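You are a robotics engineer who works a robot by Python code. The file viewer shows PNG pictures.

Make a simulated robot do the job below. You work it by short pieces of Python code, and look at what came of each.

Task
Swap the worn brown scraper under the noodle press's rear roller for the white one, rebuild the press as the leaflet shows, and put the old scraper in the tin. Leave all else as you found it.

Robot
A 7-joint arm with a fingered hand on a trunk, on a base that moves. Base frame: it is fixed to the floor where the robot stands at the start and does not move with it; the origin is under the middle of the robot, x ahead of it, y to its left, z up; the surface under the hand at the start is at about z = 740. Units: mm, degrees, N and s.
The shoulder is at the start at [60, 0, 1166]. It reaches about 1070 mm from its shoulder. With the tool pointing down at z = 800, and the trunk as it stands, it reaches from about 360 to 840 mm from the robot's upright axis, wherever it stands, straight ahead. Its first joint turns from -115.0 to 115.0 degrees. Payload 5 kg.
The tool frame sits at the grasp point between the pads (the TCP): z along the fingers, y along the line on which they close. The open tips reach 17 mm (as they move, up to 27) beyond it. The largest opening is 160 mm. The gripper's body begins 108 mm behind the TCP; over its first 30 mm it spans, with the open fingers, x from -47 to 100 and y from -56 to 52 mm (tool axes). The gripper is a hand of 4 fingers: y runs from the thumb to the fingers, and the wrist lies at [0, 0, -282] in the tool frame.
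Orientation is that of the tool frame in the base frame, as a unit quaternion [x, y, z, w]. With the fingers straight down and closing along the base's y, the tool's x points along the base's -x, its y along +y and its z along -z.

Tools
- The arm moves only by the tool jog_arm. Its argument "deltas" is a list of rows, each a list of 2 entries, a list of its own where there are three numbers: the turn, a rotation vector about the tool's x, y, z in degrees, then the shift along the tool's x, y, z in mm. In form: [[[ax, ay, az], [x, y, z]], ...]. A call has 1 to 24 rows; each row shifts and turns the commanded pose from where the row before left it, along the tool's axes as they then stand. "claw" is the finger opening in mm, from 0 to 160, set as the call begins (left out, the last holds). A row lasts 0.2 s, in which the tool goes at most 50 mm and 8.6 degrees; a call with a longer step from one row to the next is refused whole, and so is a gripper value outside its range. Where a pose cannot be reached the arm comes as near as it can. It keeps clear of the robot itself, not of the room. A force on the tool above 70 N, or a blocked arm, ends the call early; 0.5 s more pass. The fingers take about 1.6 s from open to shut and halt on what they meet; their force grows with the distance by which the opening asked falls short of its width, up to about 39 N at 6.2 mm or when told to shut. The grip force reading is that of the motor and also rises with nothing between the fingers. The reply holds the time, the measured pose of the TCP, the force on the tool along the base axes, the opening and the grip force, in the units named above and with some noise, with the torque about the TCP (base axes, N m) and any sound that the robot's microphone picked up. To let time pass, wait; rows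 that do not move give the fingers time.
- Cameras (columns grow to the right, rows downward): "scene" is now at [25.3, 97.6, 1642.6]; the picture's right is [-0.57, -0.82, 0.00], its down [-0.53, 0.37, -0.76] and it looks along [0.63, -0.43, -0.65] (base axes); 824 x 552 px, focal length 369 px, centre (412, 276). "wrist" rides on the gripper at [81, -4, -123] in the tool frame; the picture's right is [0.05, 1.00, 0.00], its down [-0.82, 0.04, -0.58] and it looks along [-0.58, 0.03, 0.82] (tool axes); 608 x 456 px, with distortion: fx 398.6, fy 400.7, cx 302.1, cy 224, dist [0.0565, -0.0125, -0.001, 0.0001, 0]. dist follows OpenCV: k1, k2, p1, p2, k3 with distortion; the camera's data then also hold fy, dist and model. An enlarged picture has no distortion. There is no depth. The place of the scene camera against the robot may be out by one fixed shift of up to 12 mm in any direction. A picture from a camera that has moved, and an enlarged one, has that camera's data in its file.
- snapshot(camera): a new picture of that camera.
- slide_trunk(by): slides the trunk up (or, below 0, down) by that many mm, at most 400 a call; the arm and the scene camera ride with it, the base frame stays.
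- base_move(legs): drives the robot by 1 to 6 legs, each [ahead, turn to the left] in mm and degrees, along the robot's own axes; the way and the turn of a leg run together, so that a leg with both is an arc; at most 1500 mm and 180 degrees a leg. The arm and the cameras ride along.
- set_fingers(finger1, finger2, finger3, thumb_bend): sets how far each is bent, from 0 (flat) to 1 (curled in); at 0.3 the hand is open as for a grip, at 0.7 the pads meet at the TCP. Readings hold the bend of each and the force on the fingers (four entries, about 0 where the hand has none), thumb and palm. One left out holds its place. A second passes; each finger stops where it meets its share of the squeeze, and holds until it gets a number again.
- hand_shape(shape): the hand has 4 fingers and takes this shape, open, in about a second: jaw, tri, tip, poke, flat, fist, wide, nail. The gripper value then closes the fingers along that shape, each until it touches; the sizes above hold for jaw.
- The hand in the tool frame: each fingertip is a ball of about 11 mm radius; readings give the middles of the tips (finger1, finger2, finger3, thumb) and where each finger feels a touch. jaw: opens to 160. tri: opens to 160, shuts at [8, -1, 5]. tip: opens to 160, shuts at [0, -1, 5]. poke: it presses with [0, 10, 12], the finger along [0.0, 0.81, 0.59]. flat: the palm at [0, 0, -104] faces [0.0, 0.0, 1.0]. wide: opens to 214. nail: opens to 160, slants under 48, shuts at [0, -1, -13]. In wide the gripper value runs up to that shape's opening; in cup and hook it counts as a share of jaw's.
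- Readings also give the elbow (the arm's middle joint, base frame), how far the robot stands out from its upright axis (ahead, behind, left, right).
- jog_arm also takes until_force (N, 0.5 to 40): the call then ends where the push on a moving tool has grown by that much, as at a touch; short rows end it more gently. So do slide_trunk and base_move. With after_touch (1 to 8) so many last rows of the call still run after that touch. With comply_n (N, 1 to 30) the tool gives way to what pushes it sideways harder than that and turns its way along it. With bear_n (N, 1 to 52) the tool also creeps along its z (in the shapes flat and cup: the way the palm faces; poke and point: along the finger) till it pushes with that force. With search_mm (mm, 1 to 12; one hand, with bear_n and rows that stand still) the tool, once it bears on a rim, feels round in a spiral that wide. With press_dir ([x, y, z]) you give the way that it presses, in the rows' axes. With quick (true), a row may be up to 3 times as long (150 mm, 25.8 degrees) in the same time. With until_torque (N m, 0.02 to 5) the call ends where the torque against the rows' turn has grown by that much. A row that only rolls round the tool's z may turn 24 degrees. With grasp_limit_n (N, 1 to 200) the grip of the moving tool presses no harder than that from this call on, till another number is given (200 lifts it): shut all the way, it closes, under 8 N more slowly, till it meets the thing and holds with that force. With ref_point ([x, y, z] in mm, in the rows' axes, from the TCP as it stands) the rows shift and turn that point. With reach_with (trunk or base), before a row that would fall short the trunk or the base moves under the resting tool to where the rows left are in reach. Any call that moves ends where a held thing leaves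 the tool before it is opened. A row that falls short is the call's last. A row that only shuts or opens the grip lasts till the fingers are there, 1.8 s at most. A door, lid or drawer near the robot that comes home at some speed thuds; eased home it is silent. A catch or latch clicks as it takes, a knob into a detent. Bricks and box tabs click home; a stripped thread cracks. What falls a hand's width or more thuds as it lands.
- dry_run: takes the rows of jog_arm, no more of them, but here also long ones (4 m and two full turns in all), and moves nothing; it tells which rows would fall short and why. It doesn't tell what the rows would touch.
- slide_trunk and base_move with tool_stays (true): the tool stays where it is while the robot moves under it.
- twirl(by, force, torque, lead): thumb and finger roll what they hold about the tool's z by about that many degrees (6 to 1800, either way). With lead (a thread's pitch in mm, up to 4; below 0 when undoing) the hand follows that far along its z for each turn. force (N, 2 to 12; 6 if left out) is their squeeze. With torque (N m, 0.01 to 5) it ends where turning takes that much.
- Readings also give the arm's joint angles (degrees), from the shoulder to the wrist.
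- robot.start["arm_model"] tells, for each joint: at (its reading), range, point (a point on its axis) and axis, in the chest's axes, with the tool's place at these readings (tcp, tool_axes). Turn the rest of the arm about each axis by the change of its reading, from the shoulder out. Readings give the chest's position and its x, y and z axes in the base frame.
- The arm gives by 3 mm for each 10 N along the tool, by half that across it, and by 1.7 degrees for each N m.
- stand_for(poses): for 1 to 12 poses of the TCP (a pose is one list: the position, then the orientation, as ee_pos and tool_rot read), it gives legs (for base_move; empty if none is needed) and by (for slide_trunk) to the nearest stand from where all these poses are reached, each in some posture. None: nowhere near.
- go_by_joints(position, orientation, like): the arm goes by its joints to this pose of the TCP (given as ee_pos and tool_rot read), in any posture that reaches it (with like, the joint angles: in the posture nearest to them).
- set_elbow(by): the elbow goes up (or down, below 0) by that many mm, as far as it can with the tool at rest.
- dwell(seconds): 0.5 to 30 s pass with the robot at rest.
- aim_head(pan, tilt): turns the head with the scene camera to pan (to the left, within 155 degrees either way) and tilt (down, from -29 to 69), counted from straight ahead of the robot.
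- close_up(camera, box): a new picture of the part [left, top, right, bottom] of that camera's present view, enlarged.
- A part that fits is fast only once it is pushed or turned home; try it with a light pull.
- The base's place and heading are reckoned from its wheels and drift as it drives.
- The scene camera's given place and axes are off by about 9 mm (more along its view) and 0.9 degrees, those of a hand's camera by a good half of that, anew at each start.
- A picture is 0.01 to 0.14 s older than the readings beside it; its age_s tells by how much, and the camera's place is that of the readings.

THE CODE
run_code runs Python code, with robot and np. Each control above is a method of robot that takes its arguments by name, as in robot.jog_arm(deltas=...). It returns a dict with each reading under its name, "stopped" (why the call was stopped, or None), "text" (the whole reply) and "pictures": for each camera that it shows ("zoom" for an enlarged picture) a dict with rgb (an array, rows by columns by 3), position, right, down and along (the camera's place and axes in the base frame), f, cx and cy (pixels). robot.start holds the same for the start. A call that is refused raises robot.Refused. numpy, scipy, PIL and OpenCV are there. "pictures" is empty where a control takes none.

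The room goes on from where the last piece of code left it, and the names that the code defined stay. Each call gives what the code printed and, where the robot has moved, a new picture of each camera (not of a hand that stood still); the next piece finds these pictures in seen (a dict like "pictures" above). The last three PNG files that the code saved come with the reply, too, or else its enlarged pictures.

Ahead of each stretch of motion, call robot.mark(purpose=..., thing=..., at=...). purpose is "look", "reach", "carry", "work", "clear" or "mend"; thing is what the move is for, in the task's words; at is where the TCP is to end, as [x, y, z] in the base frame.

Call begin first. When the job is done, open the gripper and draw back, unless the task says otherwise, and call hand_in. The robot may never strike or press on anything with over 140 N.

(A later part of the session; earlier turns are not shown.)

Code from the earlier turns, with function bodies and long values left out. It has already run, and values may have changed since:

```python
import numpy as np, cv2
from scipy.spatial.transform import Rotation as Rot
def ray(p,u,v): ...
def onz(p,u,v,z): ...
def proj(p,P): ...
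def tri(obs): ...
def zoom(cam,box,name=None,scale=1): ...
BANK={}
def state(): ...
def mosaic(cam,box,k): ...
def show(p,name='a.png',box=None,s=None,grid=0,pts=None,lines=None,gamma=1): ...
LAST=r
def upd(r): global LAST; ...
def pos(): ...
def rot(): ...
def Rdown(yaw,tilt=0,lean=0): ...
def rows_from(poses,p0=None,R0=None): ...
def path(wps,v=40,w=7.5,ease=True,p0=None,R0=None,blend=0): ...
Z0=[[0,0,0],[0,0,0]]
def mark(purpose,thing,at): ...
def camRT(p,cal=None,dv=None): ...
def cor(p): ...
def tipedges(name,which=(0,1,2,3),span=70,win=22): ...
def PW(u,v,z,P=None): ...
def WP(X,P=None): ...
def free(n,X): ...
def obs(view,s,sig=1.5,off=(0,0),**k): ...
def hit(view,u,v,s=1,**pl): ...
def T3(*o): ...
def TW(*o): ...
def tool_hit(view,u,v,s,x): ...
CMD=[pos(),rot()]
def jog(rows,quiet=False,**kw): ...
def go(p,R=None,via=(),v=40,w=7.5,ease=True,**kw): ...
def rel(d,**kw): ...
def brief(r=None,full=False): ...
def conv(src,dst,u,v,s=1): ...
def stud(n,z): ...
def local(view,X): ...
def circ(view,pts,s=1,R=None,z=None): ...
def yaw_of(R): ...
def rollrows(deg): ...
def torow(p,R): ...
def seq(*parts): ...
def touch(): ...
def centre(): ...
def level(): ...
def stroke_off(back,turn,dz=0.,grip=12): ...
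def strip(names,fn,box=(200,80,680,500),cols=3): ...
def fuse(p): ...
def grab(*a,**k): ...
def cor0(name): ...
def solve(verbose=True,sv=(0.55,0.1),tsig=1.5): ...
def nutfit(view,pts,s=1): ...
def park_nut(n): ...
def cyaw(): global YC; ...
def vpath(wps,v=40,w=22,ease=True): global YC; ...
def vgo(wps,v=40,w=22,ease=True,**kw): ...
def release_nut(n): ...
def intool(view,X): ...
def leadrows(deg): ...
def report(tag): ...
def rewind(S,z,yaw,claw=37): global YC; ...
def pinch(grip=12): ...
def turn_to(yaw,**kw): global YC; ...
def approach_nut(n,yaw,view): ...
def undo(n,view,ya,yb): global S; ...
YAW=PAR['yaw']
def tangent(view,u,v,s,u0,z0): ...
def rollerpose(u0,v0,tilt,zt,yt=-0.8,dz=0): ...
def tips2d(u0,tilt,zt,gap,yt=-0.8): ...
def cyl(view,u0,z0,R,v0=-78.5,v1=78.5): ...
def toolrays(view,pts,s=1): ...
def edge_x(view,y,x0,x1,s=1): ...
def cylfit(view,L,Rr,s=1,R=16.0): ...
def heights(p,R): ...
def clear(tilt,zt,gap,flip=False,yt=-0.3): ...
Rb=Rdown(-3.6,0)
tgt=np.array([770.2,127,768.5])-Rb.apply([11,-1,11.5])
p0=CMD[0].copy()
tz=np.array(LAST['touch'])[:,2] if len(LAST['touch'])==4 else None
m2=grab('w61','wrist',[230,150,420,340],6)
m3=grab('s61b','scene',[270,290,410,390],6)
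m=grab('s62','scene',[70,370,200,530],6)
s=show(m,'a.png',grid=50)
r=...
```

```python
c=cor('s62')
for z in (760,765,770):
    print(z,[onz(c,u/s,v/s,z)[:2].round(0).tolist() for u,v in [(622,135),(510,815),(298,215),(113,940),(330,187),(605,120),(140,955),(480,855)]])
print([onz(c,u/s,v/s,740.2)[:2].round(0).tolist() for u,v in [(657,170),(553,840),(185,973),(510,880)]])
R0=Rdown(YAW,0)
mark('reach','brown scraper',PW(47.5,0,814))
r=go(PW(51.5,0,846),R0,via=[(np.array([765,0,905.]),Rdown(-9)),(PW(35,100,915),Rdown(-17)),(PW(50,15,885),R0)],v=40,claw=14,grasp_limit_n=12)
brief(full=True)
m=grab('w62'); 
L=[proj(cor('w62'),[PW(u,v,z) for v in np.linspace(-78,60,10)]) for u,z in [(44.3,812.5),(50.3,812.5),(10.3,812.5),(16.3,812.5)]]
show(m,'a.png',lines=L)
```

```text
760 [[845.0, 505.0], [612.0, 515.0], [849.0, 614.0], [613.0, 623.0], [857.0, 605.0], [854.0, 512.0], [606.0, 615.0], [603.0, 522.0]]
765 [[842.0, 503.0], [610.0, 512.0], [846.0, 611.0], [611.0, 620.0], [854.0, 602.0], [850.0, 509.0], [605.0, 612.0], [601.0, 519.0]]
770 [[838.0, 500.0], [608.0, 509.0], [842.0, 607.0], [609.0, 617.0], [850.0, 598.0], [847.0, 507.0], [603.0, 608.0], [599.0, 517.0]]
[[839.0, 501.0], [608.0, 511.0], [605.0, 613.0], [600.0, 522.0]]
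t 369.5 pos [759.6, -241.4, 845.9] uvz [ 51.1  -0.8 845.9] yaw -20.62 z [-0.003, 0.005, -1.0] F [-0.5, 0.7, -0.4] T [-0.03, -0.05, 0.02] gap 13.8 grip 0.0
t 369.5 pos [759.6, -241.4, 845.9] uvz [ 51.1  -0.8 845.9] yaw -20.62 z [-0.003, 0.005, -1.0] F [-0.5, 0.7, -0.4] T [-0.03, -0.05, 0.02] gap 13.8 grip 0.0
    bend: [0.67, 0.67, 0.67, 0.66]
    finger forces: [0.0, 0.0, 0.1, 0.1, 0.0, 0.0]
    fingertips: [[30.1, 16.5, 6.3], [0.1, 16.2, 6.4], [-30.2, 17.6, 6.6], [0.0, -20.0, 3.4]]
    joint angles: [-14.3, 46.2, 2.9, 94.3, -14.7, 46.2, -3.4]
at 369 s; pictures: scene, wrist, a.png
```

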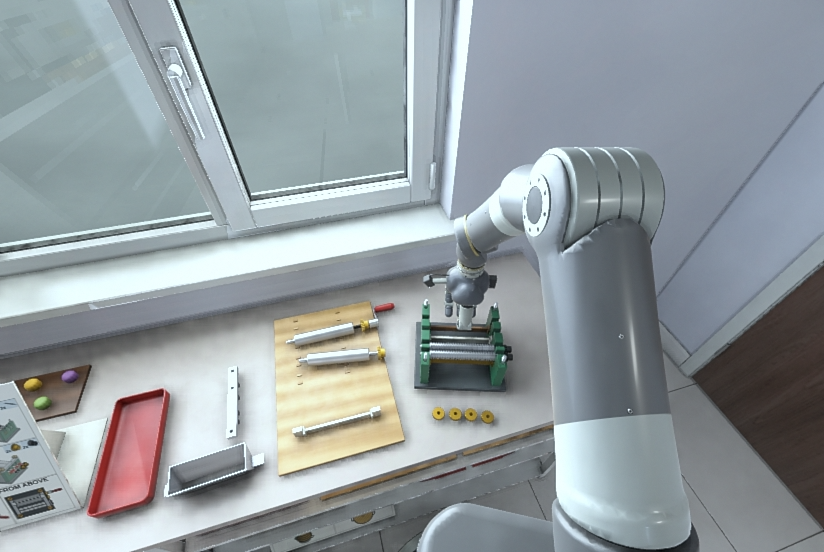

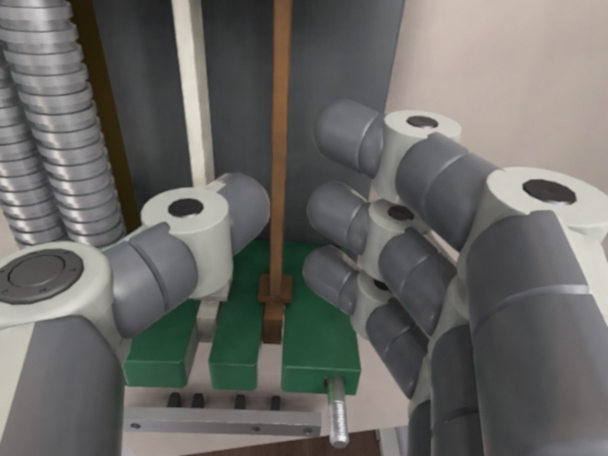

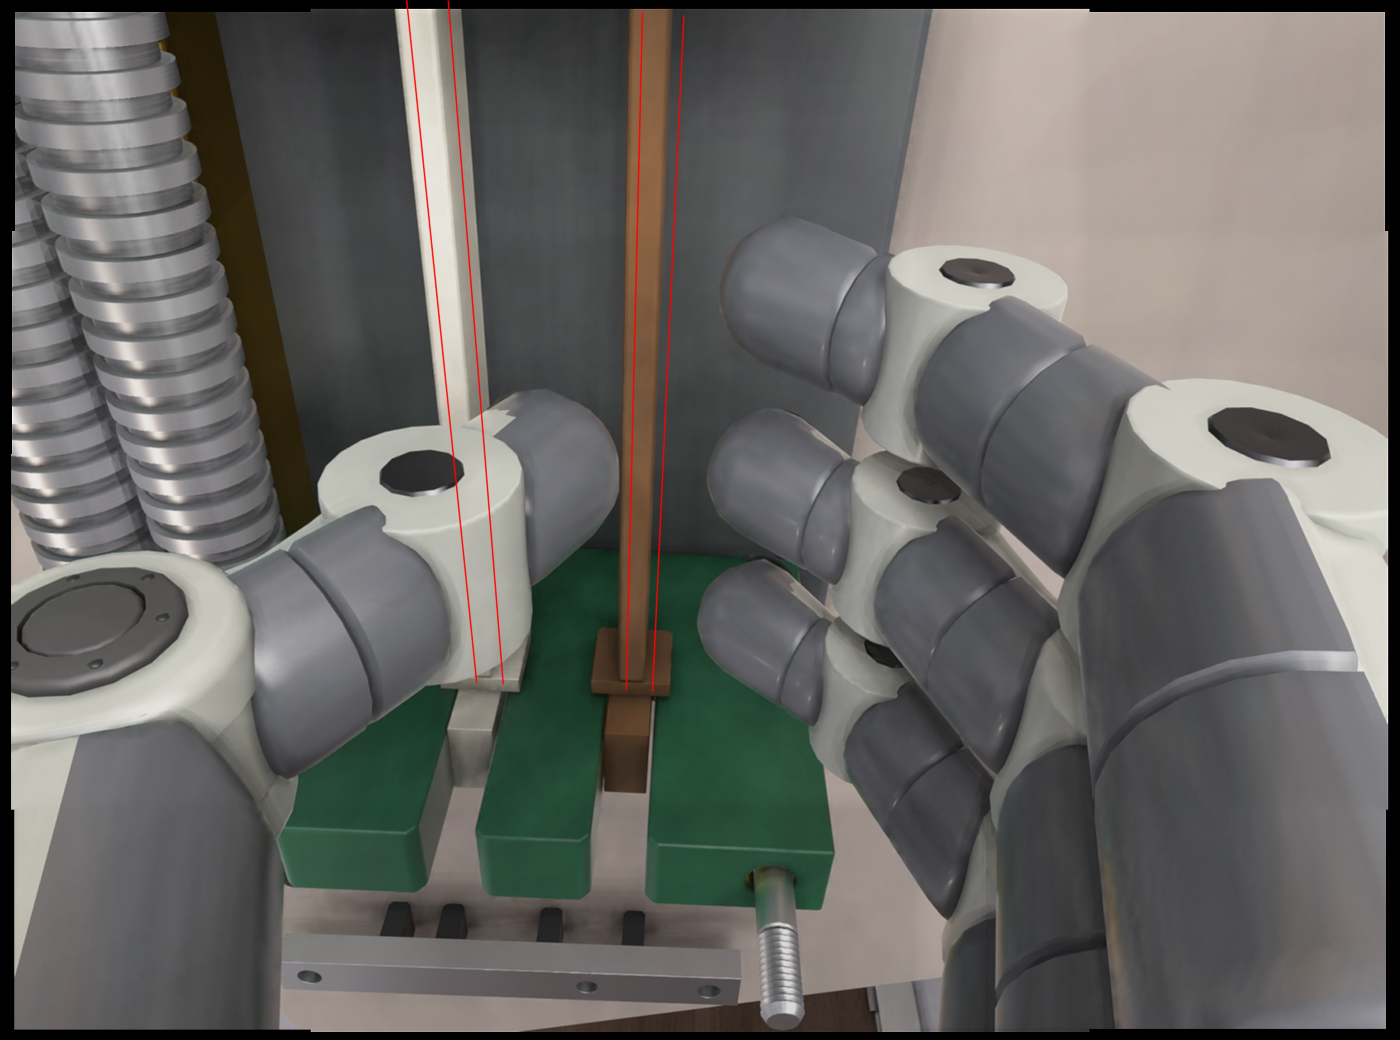

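```python
m=grab('w63','wrist',[170,60,350,360],5); s=show(m,'a.png',grid=50); print(s)
s0=1400/BANK['w62']['rgb'].shape[1]; s0=min(s0,1050/BANK['w62']['rgb'].shape[0]); print(s0)
for nm,(u,v) in dict(bl=(629,20),br=(670,20),bl2=(619,670),br2=(645,670),wl=(396,20),wr=(437,20),wr2=(466,400),wb=(461,20)).items():
    X=hit('w62',u,v,s0,z=812.5); print(nm,X.round(1),intool('w62',PW(*X)).round(1))
print(WP(BANK['w62']['ee']),yaw_of(Rot.from_quat(BANK['w62']['q'])),WP(BANK['w63']['ee']))
```

```text
0.7
0.7882882882882883
bl [ 42.4  58.9 812.5] [60.3 -8.  33.4]
br [ 48.4  59.3 812.5] [60.6 -2.  33.3]
bl2 [ 42.7 -71.9 812.5] [-70.5  -8.6  32.8]
br2 [ 48.5 -71.5 812.5] [-70.1  -2.8  32.8]
wl [  8.5  56.9 812.5] [ 58.4 -41.9  33.5]
wr [ 14.5  57.2 812.5] [ 58.8 -35.9  33.5]
wr2 [ 13.7  -5.3 812.5] [ -3.7 -37.1  33.2]
wb [ 18.   57.4 812.5] [ 59.  -32.4  33.4]
[ 50.95  -1.46 845.59] -20.57864793929153 [ 50.95  -1.46 845.59]
at 369 s; pictures: a.png
```

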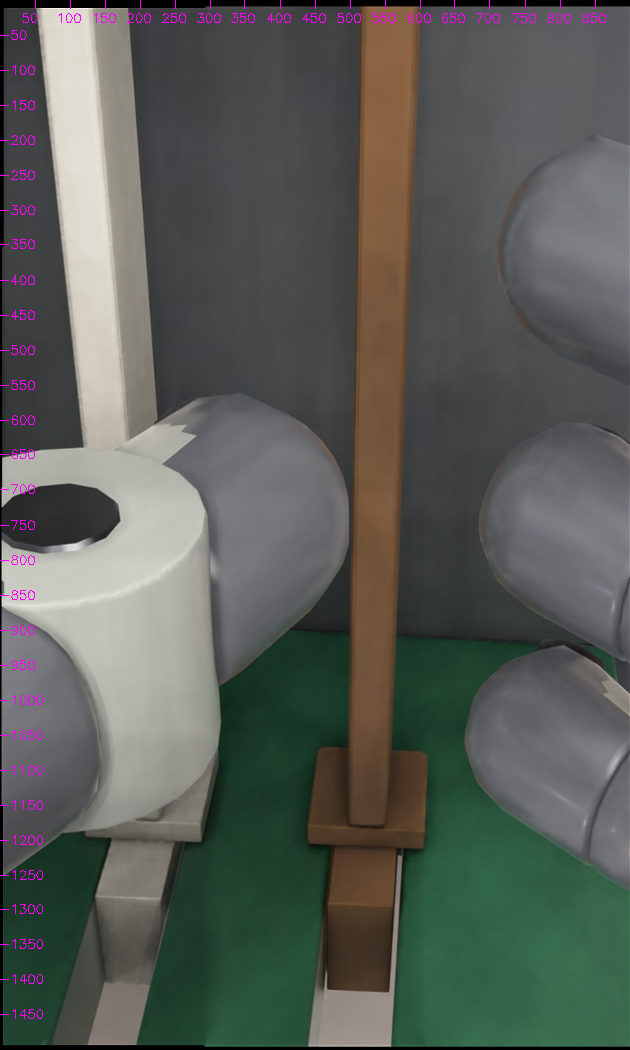

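```python
p0=CMD[0].copy(); U=PW(1,0,0)-PW(0,0,0); V=PW(0,1,0)-PW(0,0,0)
r=go(p0-0.8*U+[0,0,-32.5],None,v=8,until_force=6); print(r['finger forces'])
if not r['stopped'] or pos()[2]<815.5:
    rows=rows_from([(CMD[0]-2*U,CMD[1]),(CMD[0]-4*U,CMD[1])],CMD[0],CMD[1])+[Z0]*3
    r=jog(rows,claw=0,grasp_limit_n=12); brief(full=True)
    SCRG=(CMD[0].copy(),CMD[1])
    m=grab('w64'); show(m,'a.png')
```

```text
t 371.3 pos [760.5, -241.7, 813.7] uvz [ 52.1  -0.8 813.7] yaw -21.19 z [-0.002, 0.006, -1.0] F [0.9, -0.3, 0.9] T [-0.03, 0.03, -0.03] gap 13.9 grip 0.0
    touch: [-, -, -, [-0.4, -7.6, 3.5]]
[0.1, 0.0, 0.1, 0.0, 0.6, 0.0]
t 372.8 pos [755.9, -240.1, 812.5] uvz [ 47.2  -0.9 812.5] yaw -21.19 z [-0.002, 0.006, -1.0] F [2.5, -0.2, -0.4] T [0.0, -0.03, -0.04] gap 6.3 grip 12.5
    mean force: [2.95, -0.89, 0.22]
    touch: [[30.6, 1.1, 5.6], [-0.5, 0.9, 6.1], [-29.6, 0.9, 5.5], [0.6, -4.4, 3.6]]
t 372.8 pos [755.9, -240.1, 812.5] uvz [ 47.2  -0.9 812.5] yaw -21.19 z [-0.002, 0.006, -1.0] F [2.5, -0.2, -0.4] T [0.0, -0.03, -0.04] gap 6.3 grip 12.5
    mean force: [2.95, -0.89, 0.22]
    bend: [0.7, 0.7, 0.7, 0.67]
    finger forces: [3.4, 3.5, 2.6, 0.0, 6.9, 0.0]
    fingertips: [[29.6, 8.1, 6.0], [0.0, 8.5, 6.0], [-30.4, 10.0, 4.3], [-0.4, -15.5, 2.7]]
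    touch: [[30.6, 1.1, 5.6], [-0.5, 0.9, 6.1], [-29.6, 0.9, 5.5], [0.6, -4.4, 3.6]]
    joint angles: [-14.6, 49.3, 2.6, 94.6, -13.7, 42.1, -1.6]
at 373 s; pictures: scene, wrist, a.png
```

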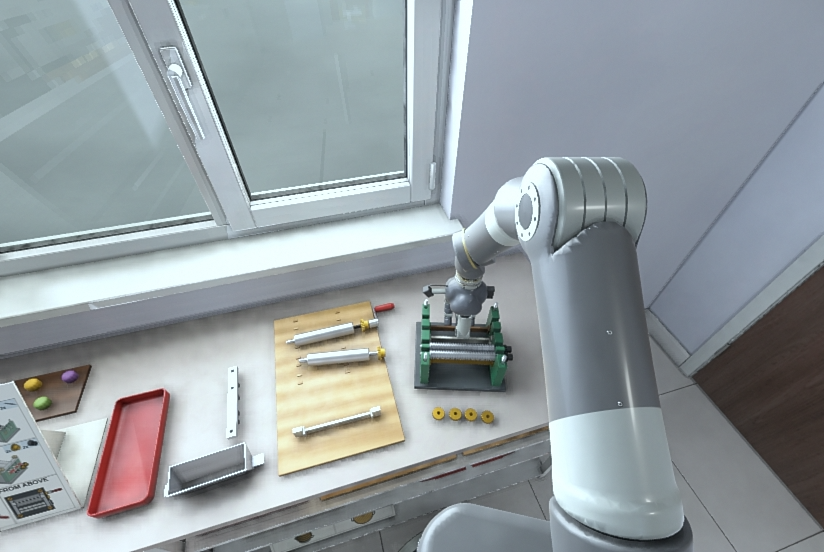

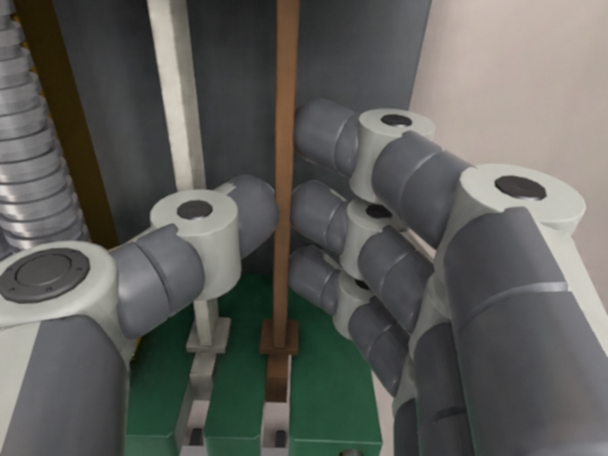

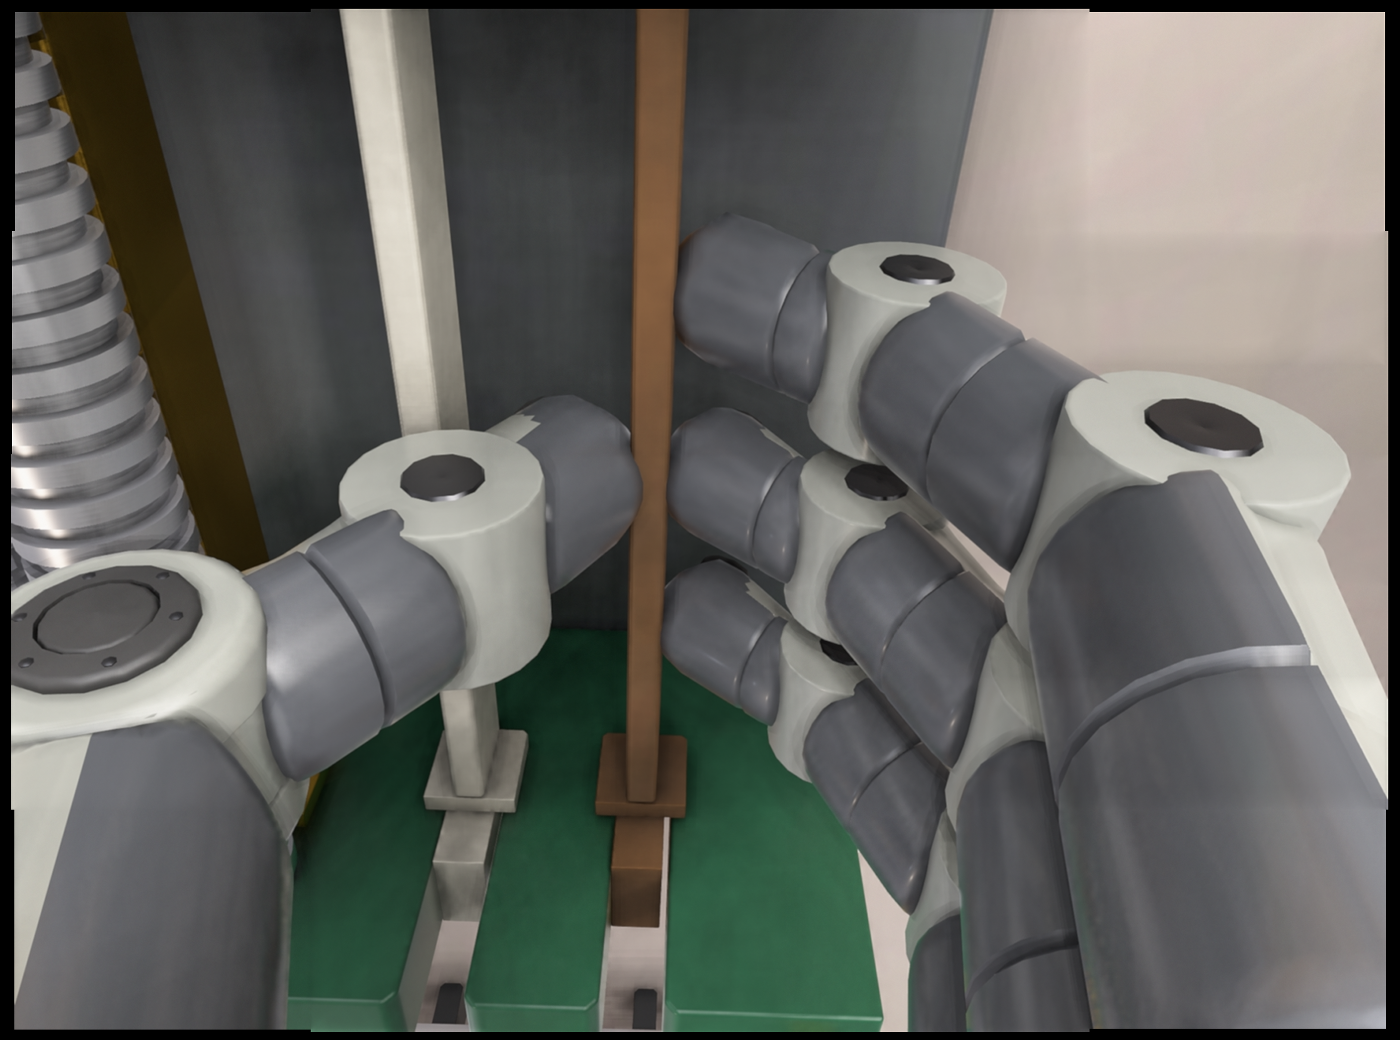

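```python
mark('carry','brown scraper',[724,556,760])
p0=CMD[0].copy()
r=go(p0+0.8*U+[0,0,20],None,via=[(p0+0.8*U+[0,0,3],None)],v=6,until_force=10,ease=False); print(r['finger forces'])
if not r['stopped']:
    r=go(p0+0.8*U+[0,0,75],None,v=14,ease=False); print(r['finger forces'])
    m=grab('w65'); show(m,'a.png')
    m=grab('s65','scene'); show(m,'b.png')
```

```text
t 374.0 pos [757.6, -240.0, 833.8] uvz [ 48.8  -0.2 833.8] yaw -21.19 z [-0.002, 0.006, -1.0] F [2.3, -0.6, -1.5] T [-0.02, -0.05, -0.03] gap 6.0 grip 11.8
    touch: [[30.8, 0.7, 6.7], [0.2, 1.2, 6.6], [-29.1, 1.3, 4.7], [0.3, -4.8, 3.4]]
[3.5, 3.4, 2.7, 0.0, 7.1, 0.0]
t 375.3 pos [756.9, -239.3, 888.4] uvz [ 47.9   0.2 888.4] yaw -21.19 z [-0.002, 0.006, -1.0] F [-0.1, 0.3, -0.8] T [0.0, 0.02, -0.02] gap 5.8 grip 12.0
    touch: [[30.5, -0.5, 6.2], [0.8, 0.1, 5.0], [-29.2, 1.0, 4.8], [0.0, -5.9, 3.4]]
[2.9, 3.0, 2.6, 0.0, 8.5, 0.0]
at 375 s; pictures: scene, wrist, a.png, b.png
```

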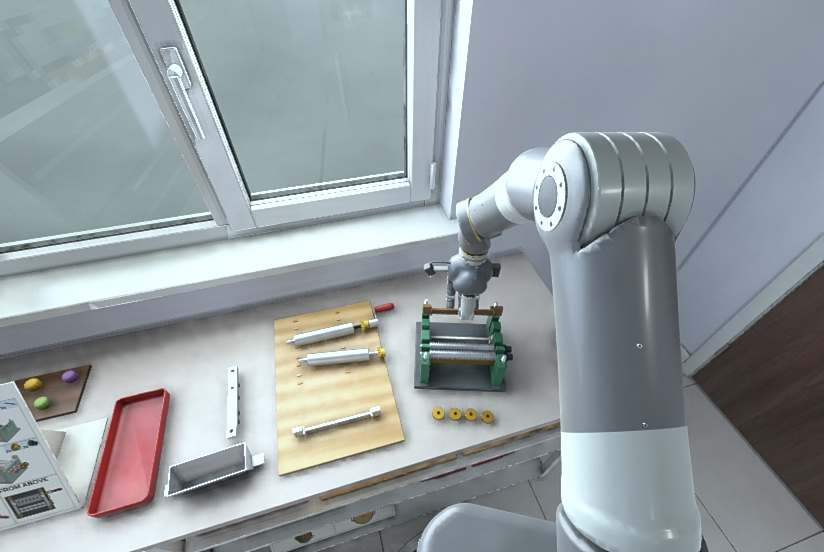

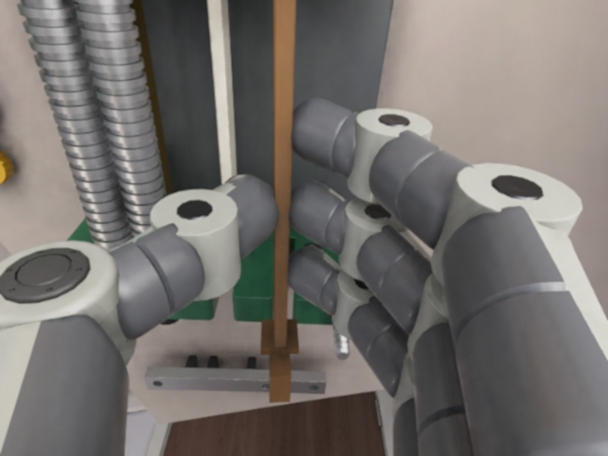

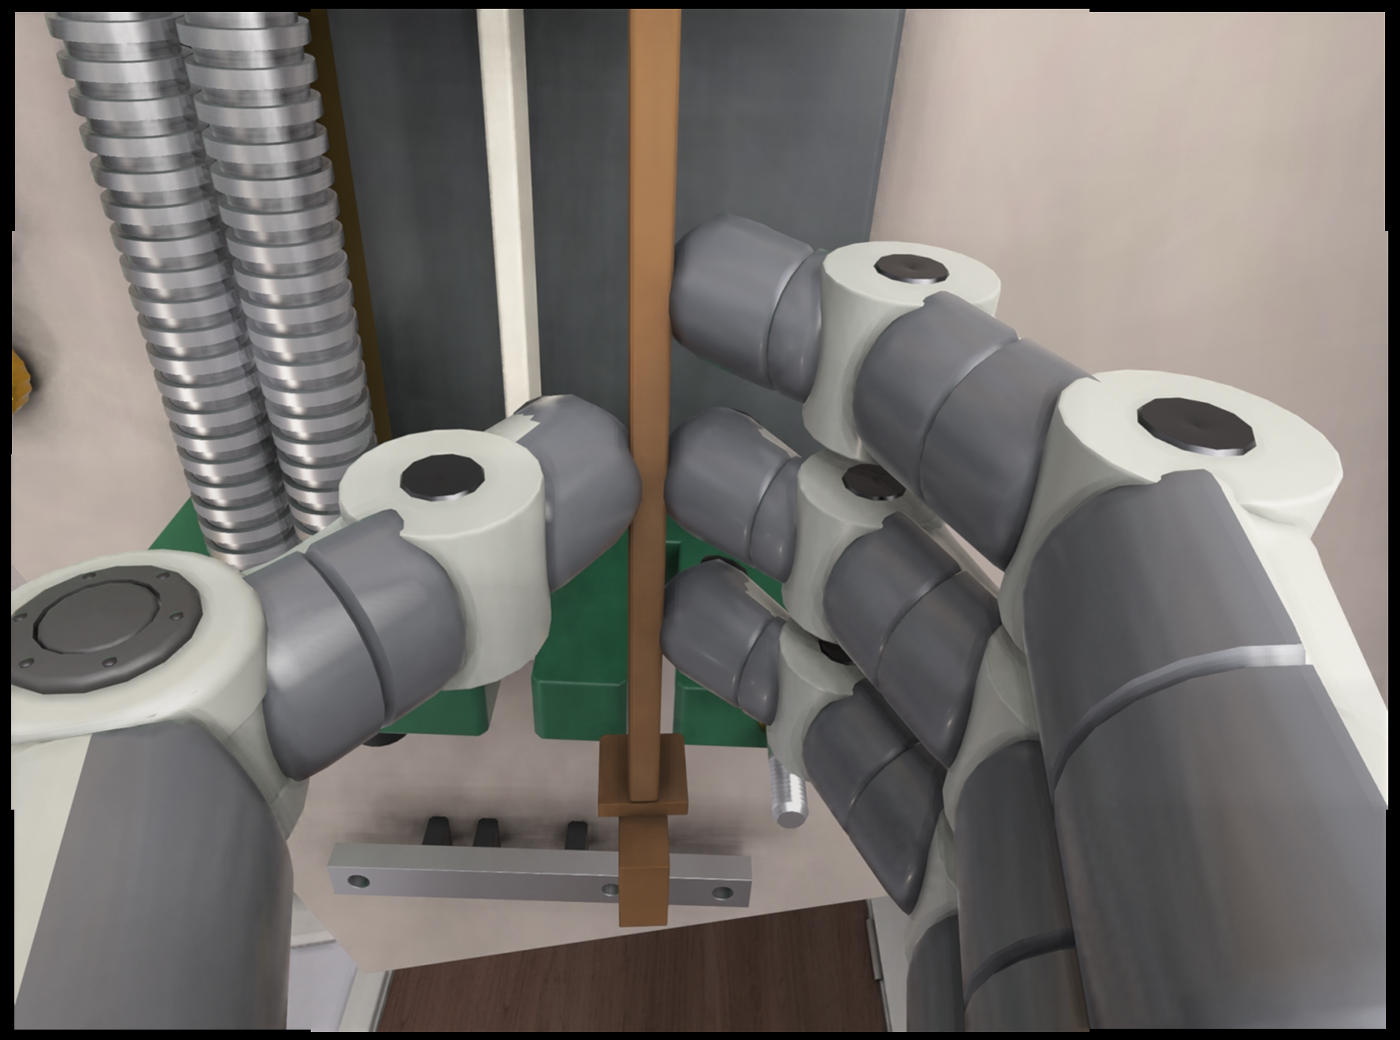

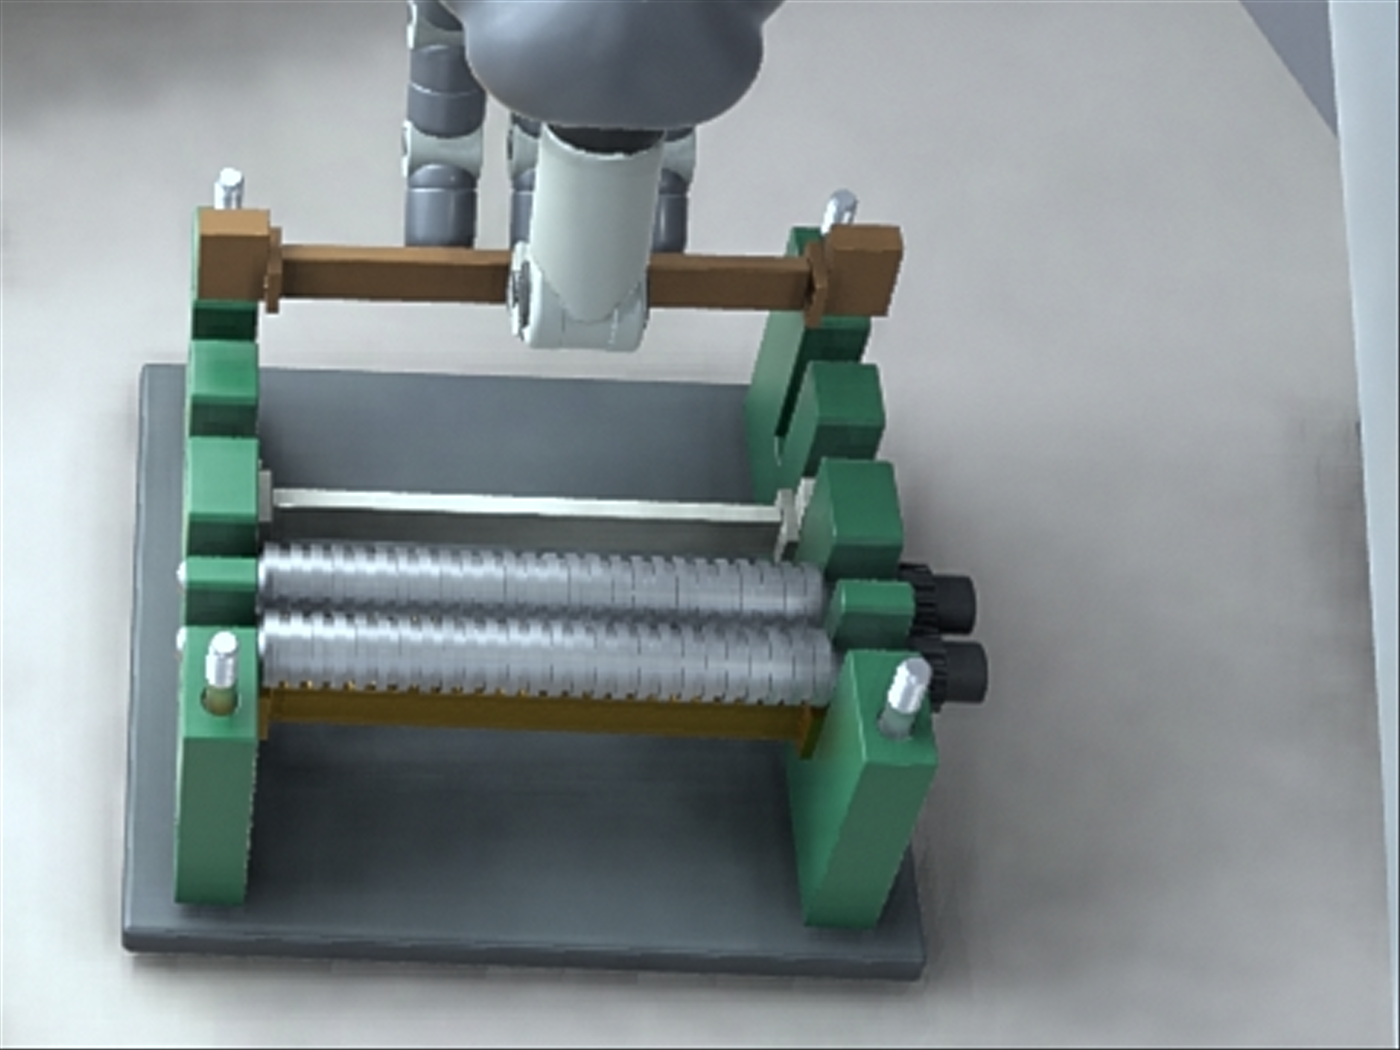

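```python
Rt_=Rdown(87.8,-24); T=np.array([720,565,768.])
wps=[(CMD[0]+[-4,8,26],Rdown(YAW+2)),(np.array([735,20,925.]),Rdown(18,-3)),(np.array([715,330,895.]),Rdown(66,-14)),(np.array([718,520,840.]),Rdown(86,-24)),(T+[0,-2,26],Rt_)]
rows=path(wps,v=45,w=7.8,p0=CMD[0],R0=CMD[1]); print(len(rows))
d=robot.dry_run(deltas=rows_from(wps+[(T,Rt_)],CMD[0],CMD[1])); print(d['text'][:300])
if d['text'].startswith('every row'):
    mark('carry','brown scraper',T)
    r=jog(rows); brief(full=True)
    m=grab('w66'); show(m,'a.png')
    m=grab('s66','scene',[70,370,200,530],6); show(m,'b.png')
```

```text
22
every row is in reach
fingertips at the last pose, as now bent (base frame): [[687.0, 577.0, 765.0], [717.0, 575.0, 765.0], [747.0, 574.0, 765.0], [716.0, 551.0, 757.0]]
t 380.1 pos [716.8, 562.9, 790.9] uvz [-276.3  735.1  790.9] yaw 88.09 z [0.011, 0.405, -0.914] F [0.8, 0.6, -0.3] T [0.01, 0.04, 0.03] gap 5.7 grip 12.3
    touch: [[30.4, 0.0, 5.1], [0.2, 0.5, 4.7], [-30.2, 0.7, 4.9], [0.5, -5.0, 3.2]]
t 380.1 pos [716.8, 562.9, 790.9] uvz [-276.3  735.1  790.9] yaw 88.09 z [0.011, 0.405, -0.914] F [0.8, 0.6, -0.3] T [0.01, 0.04, 0.03] gap 5.7 grip 12.3
    bend: [0.71, 0.71, 0.71, 0.67]
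    finger forces: [2.6, 2.8, 2.4, 0.0, 7.9, 0.0]
    fingertips: [[30.3, 7.8, 6.5], [0.0, 8.5, 6.0], [-29.8, 7.8, 6.2], [-0.4, -15.5, 2.7]]
    touch: [[30.4, 0.0, 5.1], [0.2, 0.5, 4.7], [-30.2, 0.7, 4.9], [0.5, -5.0, 3.2]]
    joint angles: [-66.9, 84.2, 34.6, 35.0, -36.1, 55.7, -54.9]
at 380 s; pictures: scene, wrist, a.png, b.png
```

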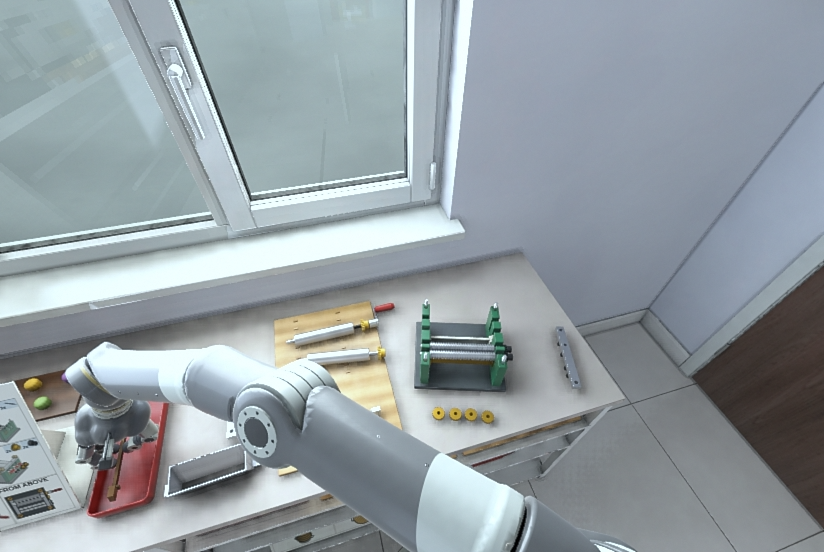

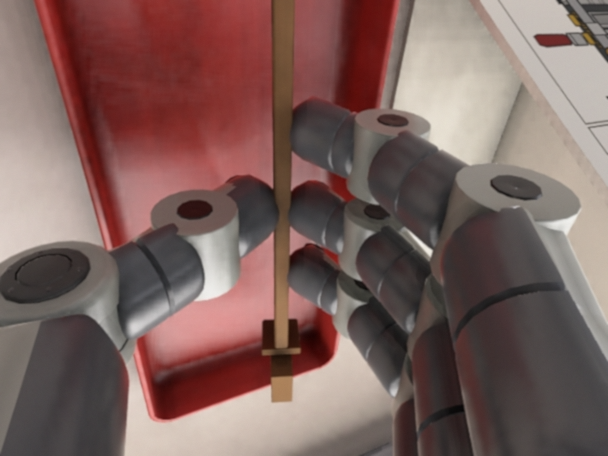

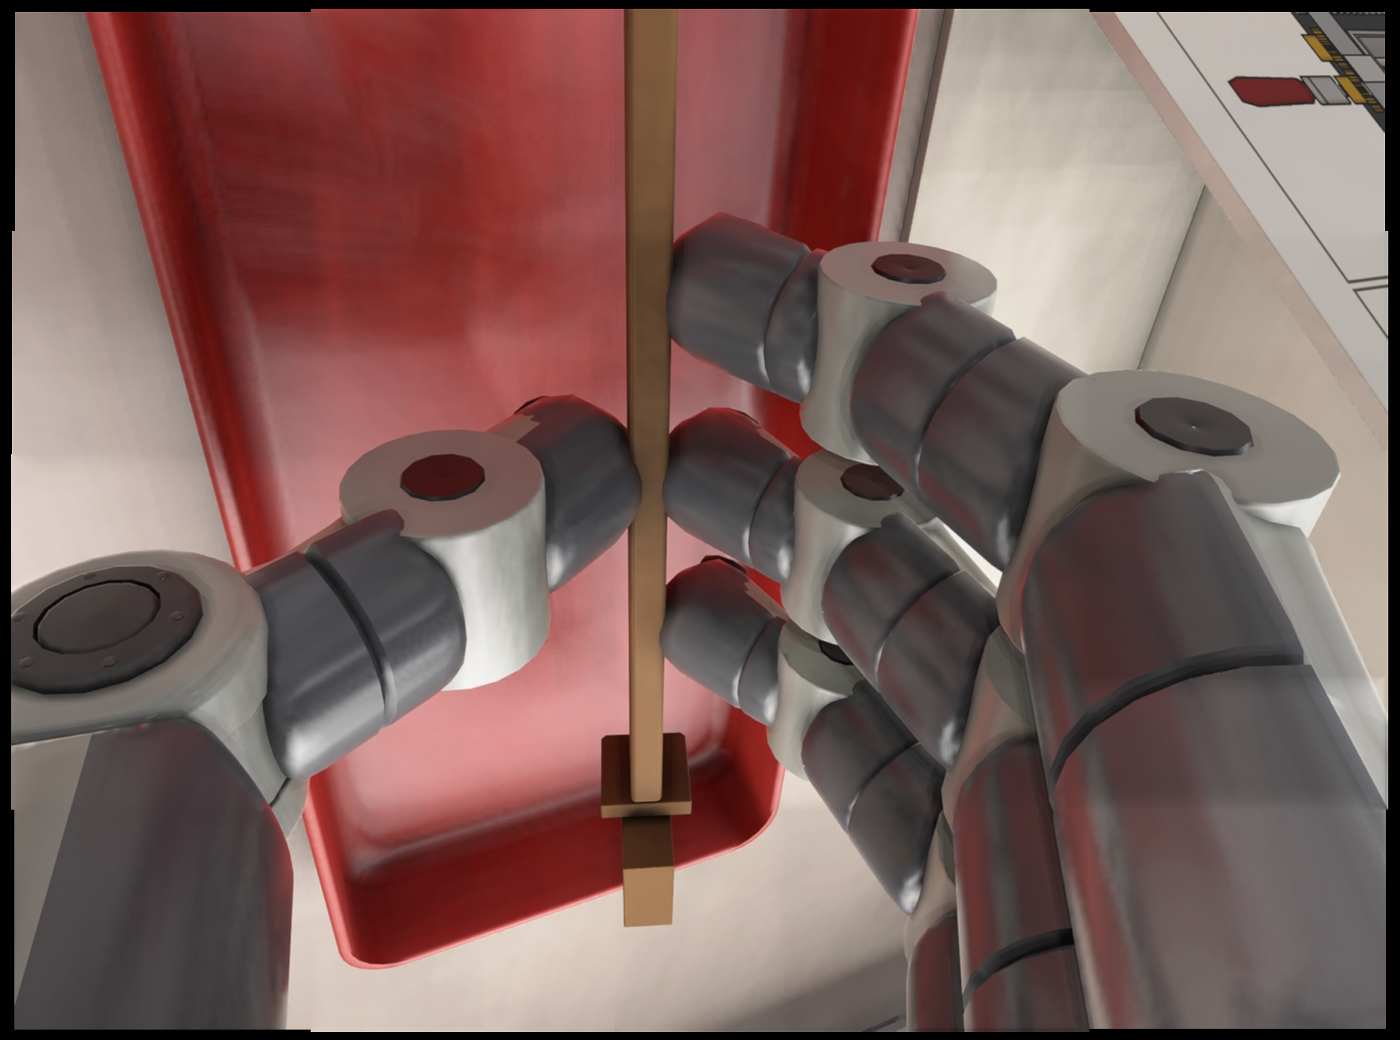

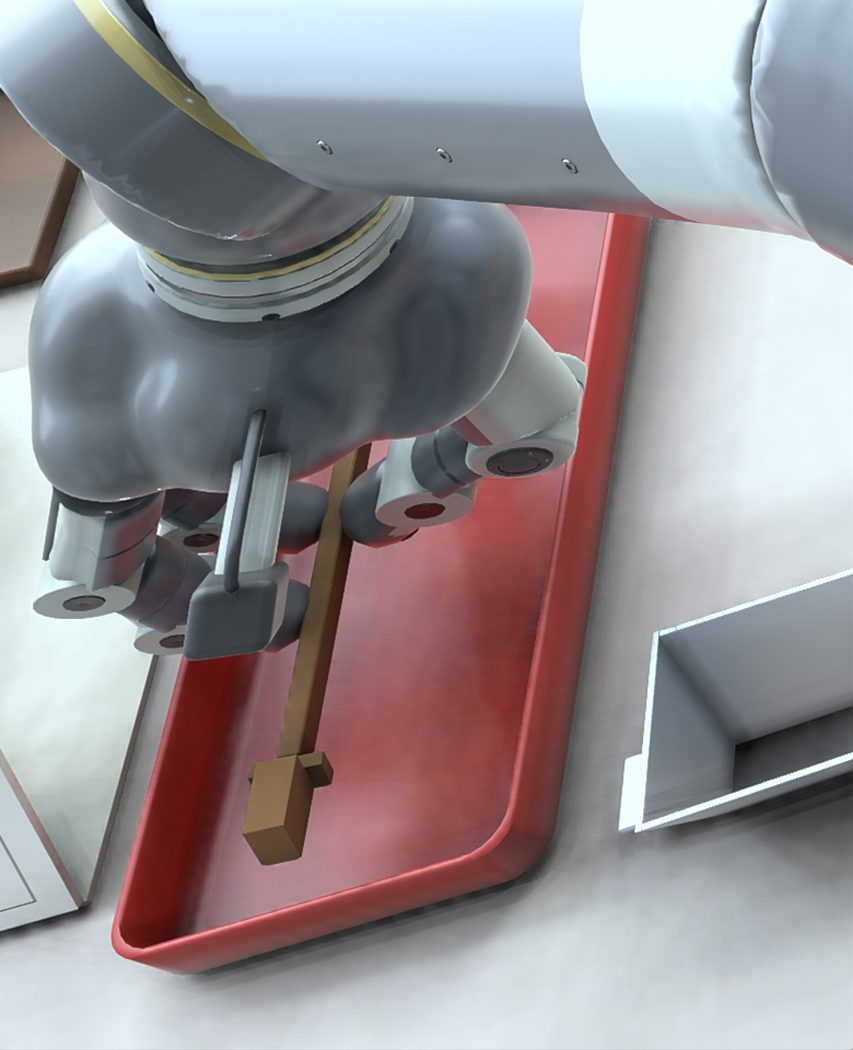

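```python
c=cor('w66')
print([onz(c,u/s0,v/s0,765)[:2].round(0).tolist() for u,v in [(480,945),(720,852),(100,20),(232,560),(910,20),(780,790)]])
r=go(np.array([725,566,764.]),None,v=8,until_force=3); print(r['finger forces'])
m=grab('w67'); show(m,'a.png')
m=grab('s67','scene',[70,370,200,530],6); show(m,'b.png')
```

```text
[[860.0, 525.0], [859.0, 590.0], [653.0, 504.0], [730.0, 499.0], [657.0, 615.0], [841.0, 607.0]]
t 382.0 pos [722.9, 565.4, 768.1] uvz [-271.5  739.6  768.1] yaw 87.97 z [0.011, 0.405, -0.914] F [0.1, -0.5, -0.3] T [-0.02, -0.01, -0.03] gap 4.9 grip 11.6
    touch: [[29.8, -0.3, 5.4], [-0.2, -0.2, 5.0], [-29.6, 1.2, 5.1], [0.4, -5.9, 4.0]]
    stopped in row 5: the force on the tool changed by as much as was asked; the commanded pose now lies on the row's line, as far along as the tool got
[3.2, 2.6, 3.1, 0.1, 9.4, 0.0]
at 382 s; pictures: scene, wrist, a.png, b.png
```

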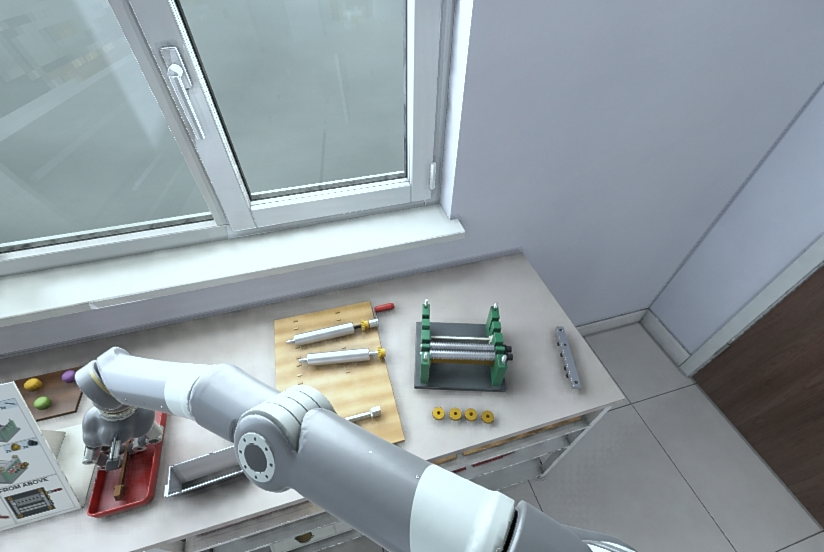

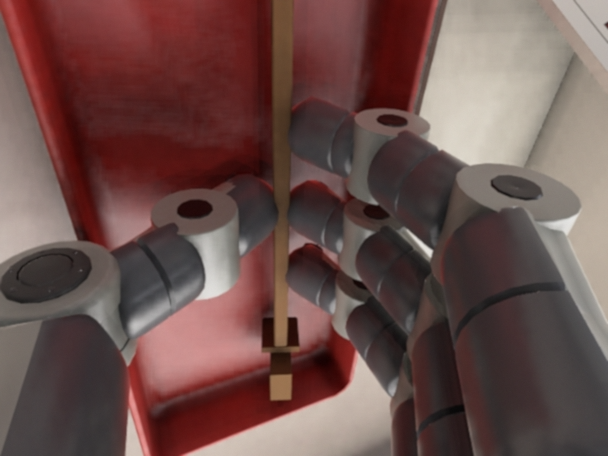

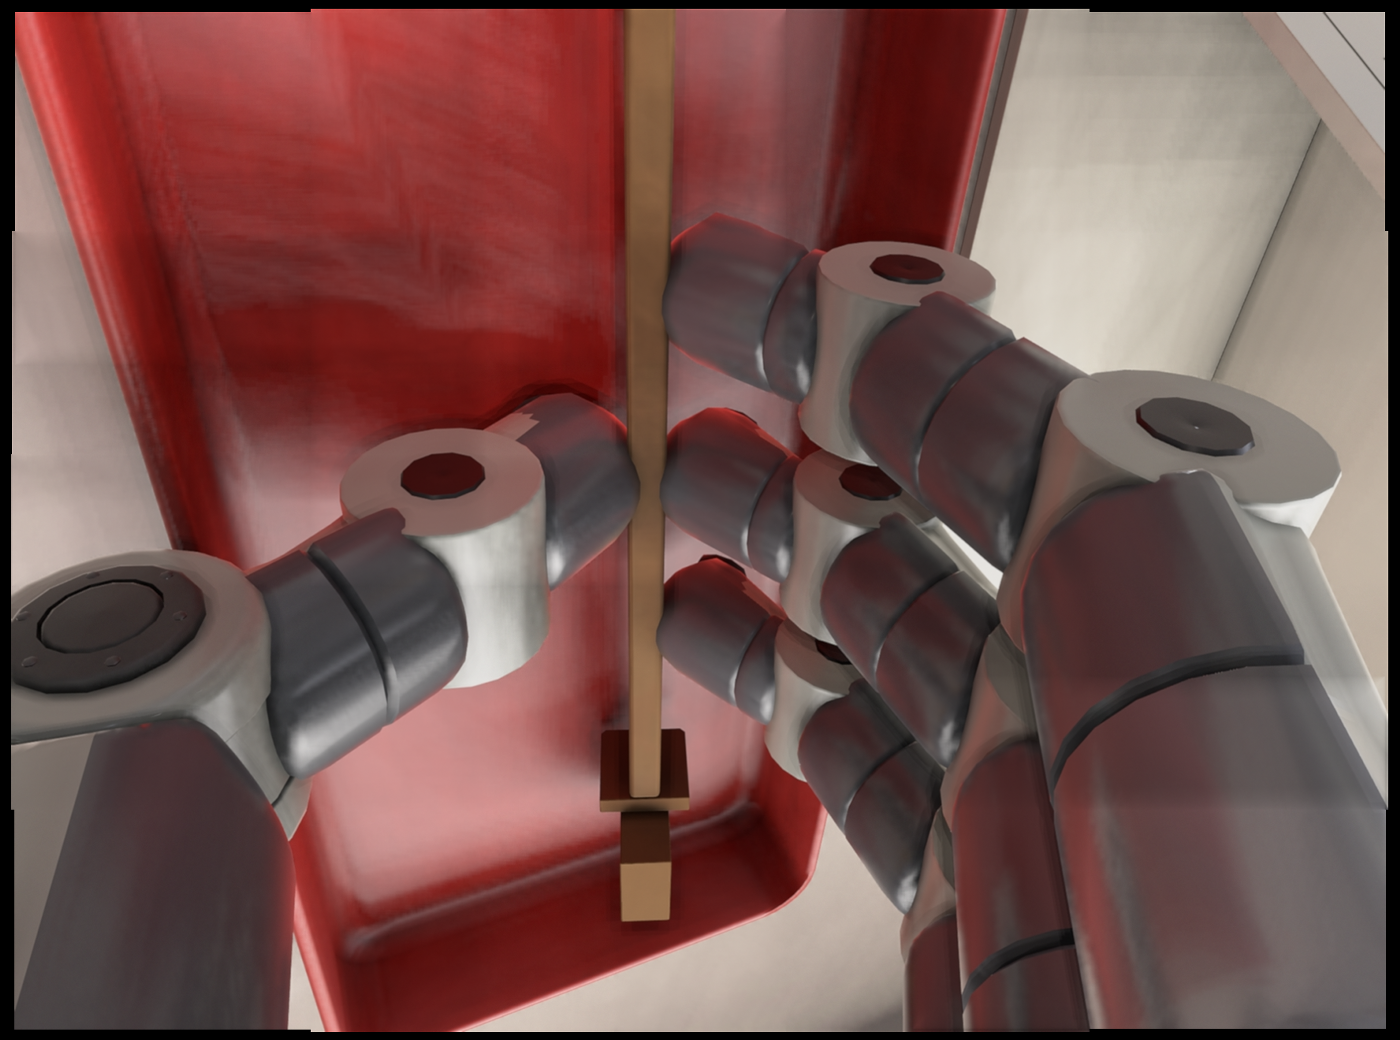

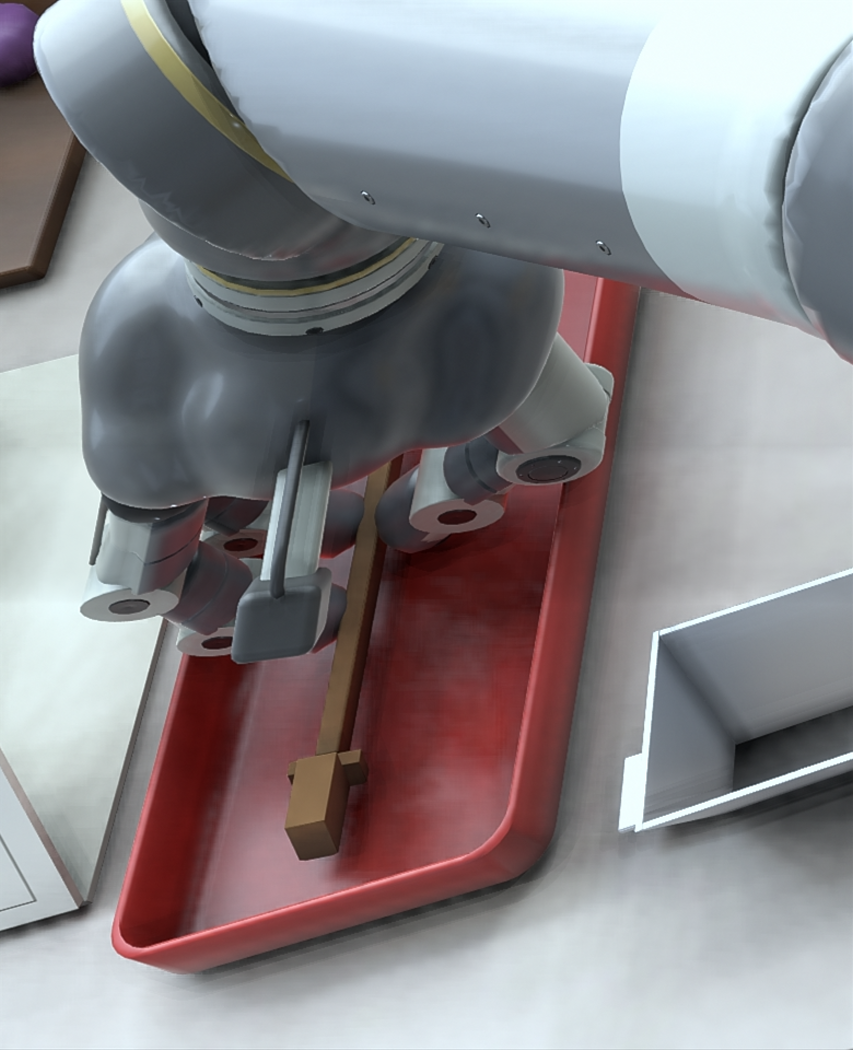

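```python
mark('clear','brown scraper',CMD[0]+[0,-20,60])
p0=CMD[0].copy()
r=jog(rows_from([(p0+[0,0,1.5],CMD[1]),(p0+[0,0,3.5],CMD[1]),(p0+[0,0,5],CMD[1])],p0,CMD[1]),claw=24)
Rw=Rdown(-3.6,0); W=np.array([630.9,116.5,768.])+Rw.apply([0,2,0])
mark('reach','white scraper',W)
wps=[(p0+[-2,-12,45],Rdown(87,-23)),(np.array([700,470,870.]),Rdown(70,-15)),(np.array([655,260,880.]),Rdown(24,-3)),(W+[2,20,70],Rdown(-2)),(W+[0,0,35],Rw)]
r=jog(path(wps,v=45,w=8,p0=CMD[0],R0=CMD[1])); brief(full=True)
m=grab('w68'); show(m,'a.png')
m=grab('s68','scene',[70,370,200,530],6); show(m,'b.png')
m=grab('s68b','scene',[270,340,410,460],6); show(m,'c.png')
```

```text
t 383.1 pos [724.4, 565.7, 772.6] uvz [-270.2  740.4  772.6] yaw 88.24 z [0.012, 0.407, -0.913] F [-0.6, 0.4, -0.2] T [-0.01, 0.01, 0.0] gap 24.7 grip 0.0
t 386.6 pos [631.9, 116.9, 804.3] uvz [-196.2  288.2  804.3] yaw -3.56 z [0.003, -0.0, -1.0] F [0.0, -0.6, 0.5] T [0.01, -0.03, -0.03] gap 25.3 grip 0.1
t 386.6 pos [631.9, 116.9, 804.3] uvz [-196.2  288.2  804.3] yaw -3.56 z [0.003, -0.0, -1.0] F [0.0, -0.6, 0.5] T [0.01, -0.03, -0.03] gap 25.3 grip 0.1
    bend: [0.64, 0.64, 0.64, 0.63]
    finger forces: [0.1, 0.0, 0.0, 0.1, 0.0, 0.0]
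    fingertips: [[30.0, 22.0, 6.2], [-0.4, 22.0, 5.8], [-29.7, 22.4, 6.1], [-0.5, -25.5, 3.7]]
    joint angles: [-52.5, 42.6, 4.9, 112.6, -15.4, 28.8, 29.5]
at 387 s; pictures: scene, wrist, a.png, b.png, c.png
```

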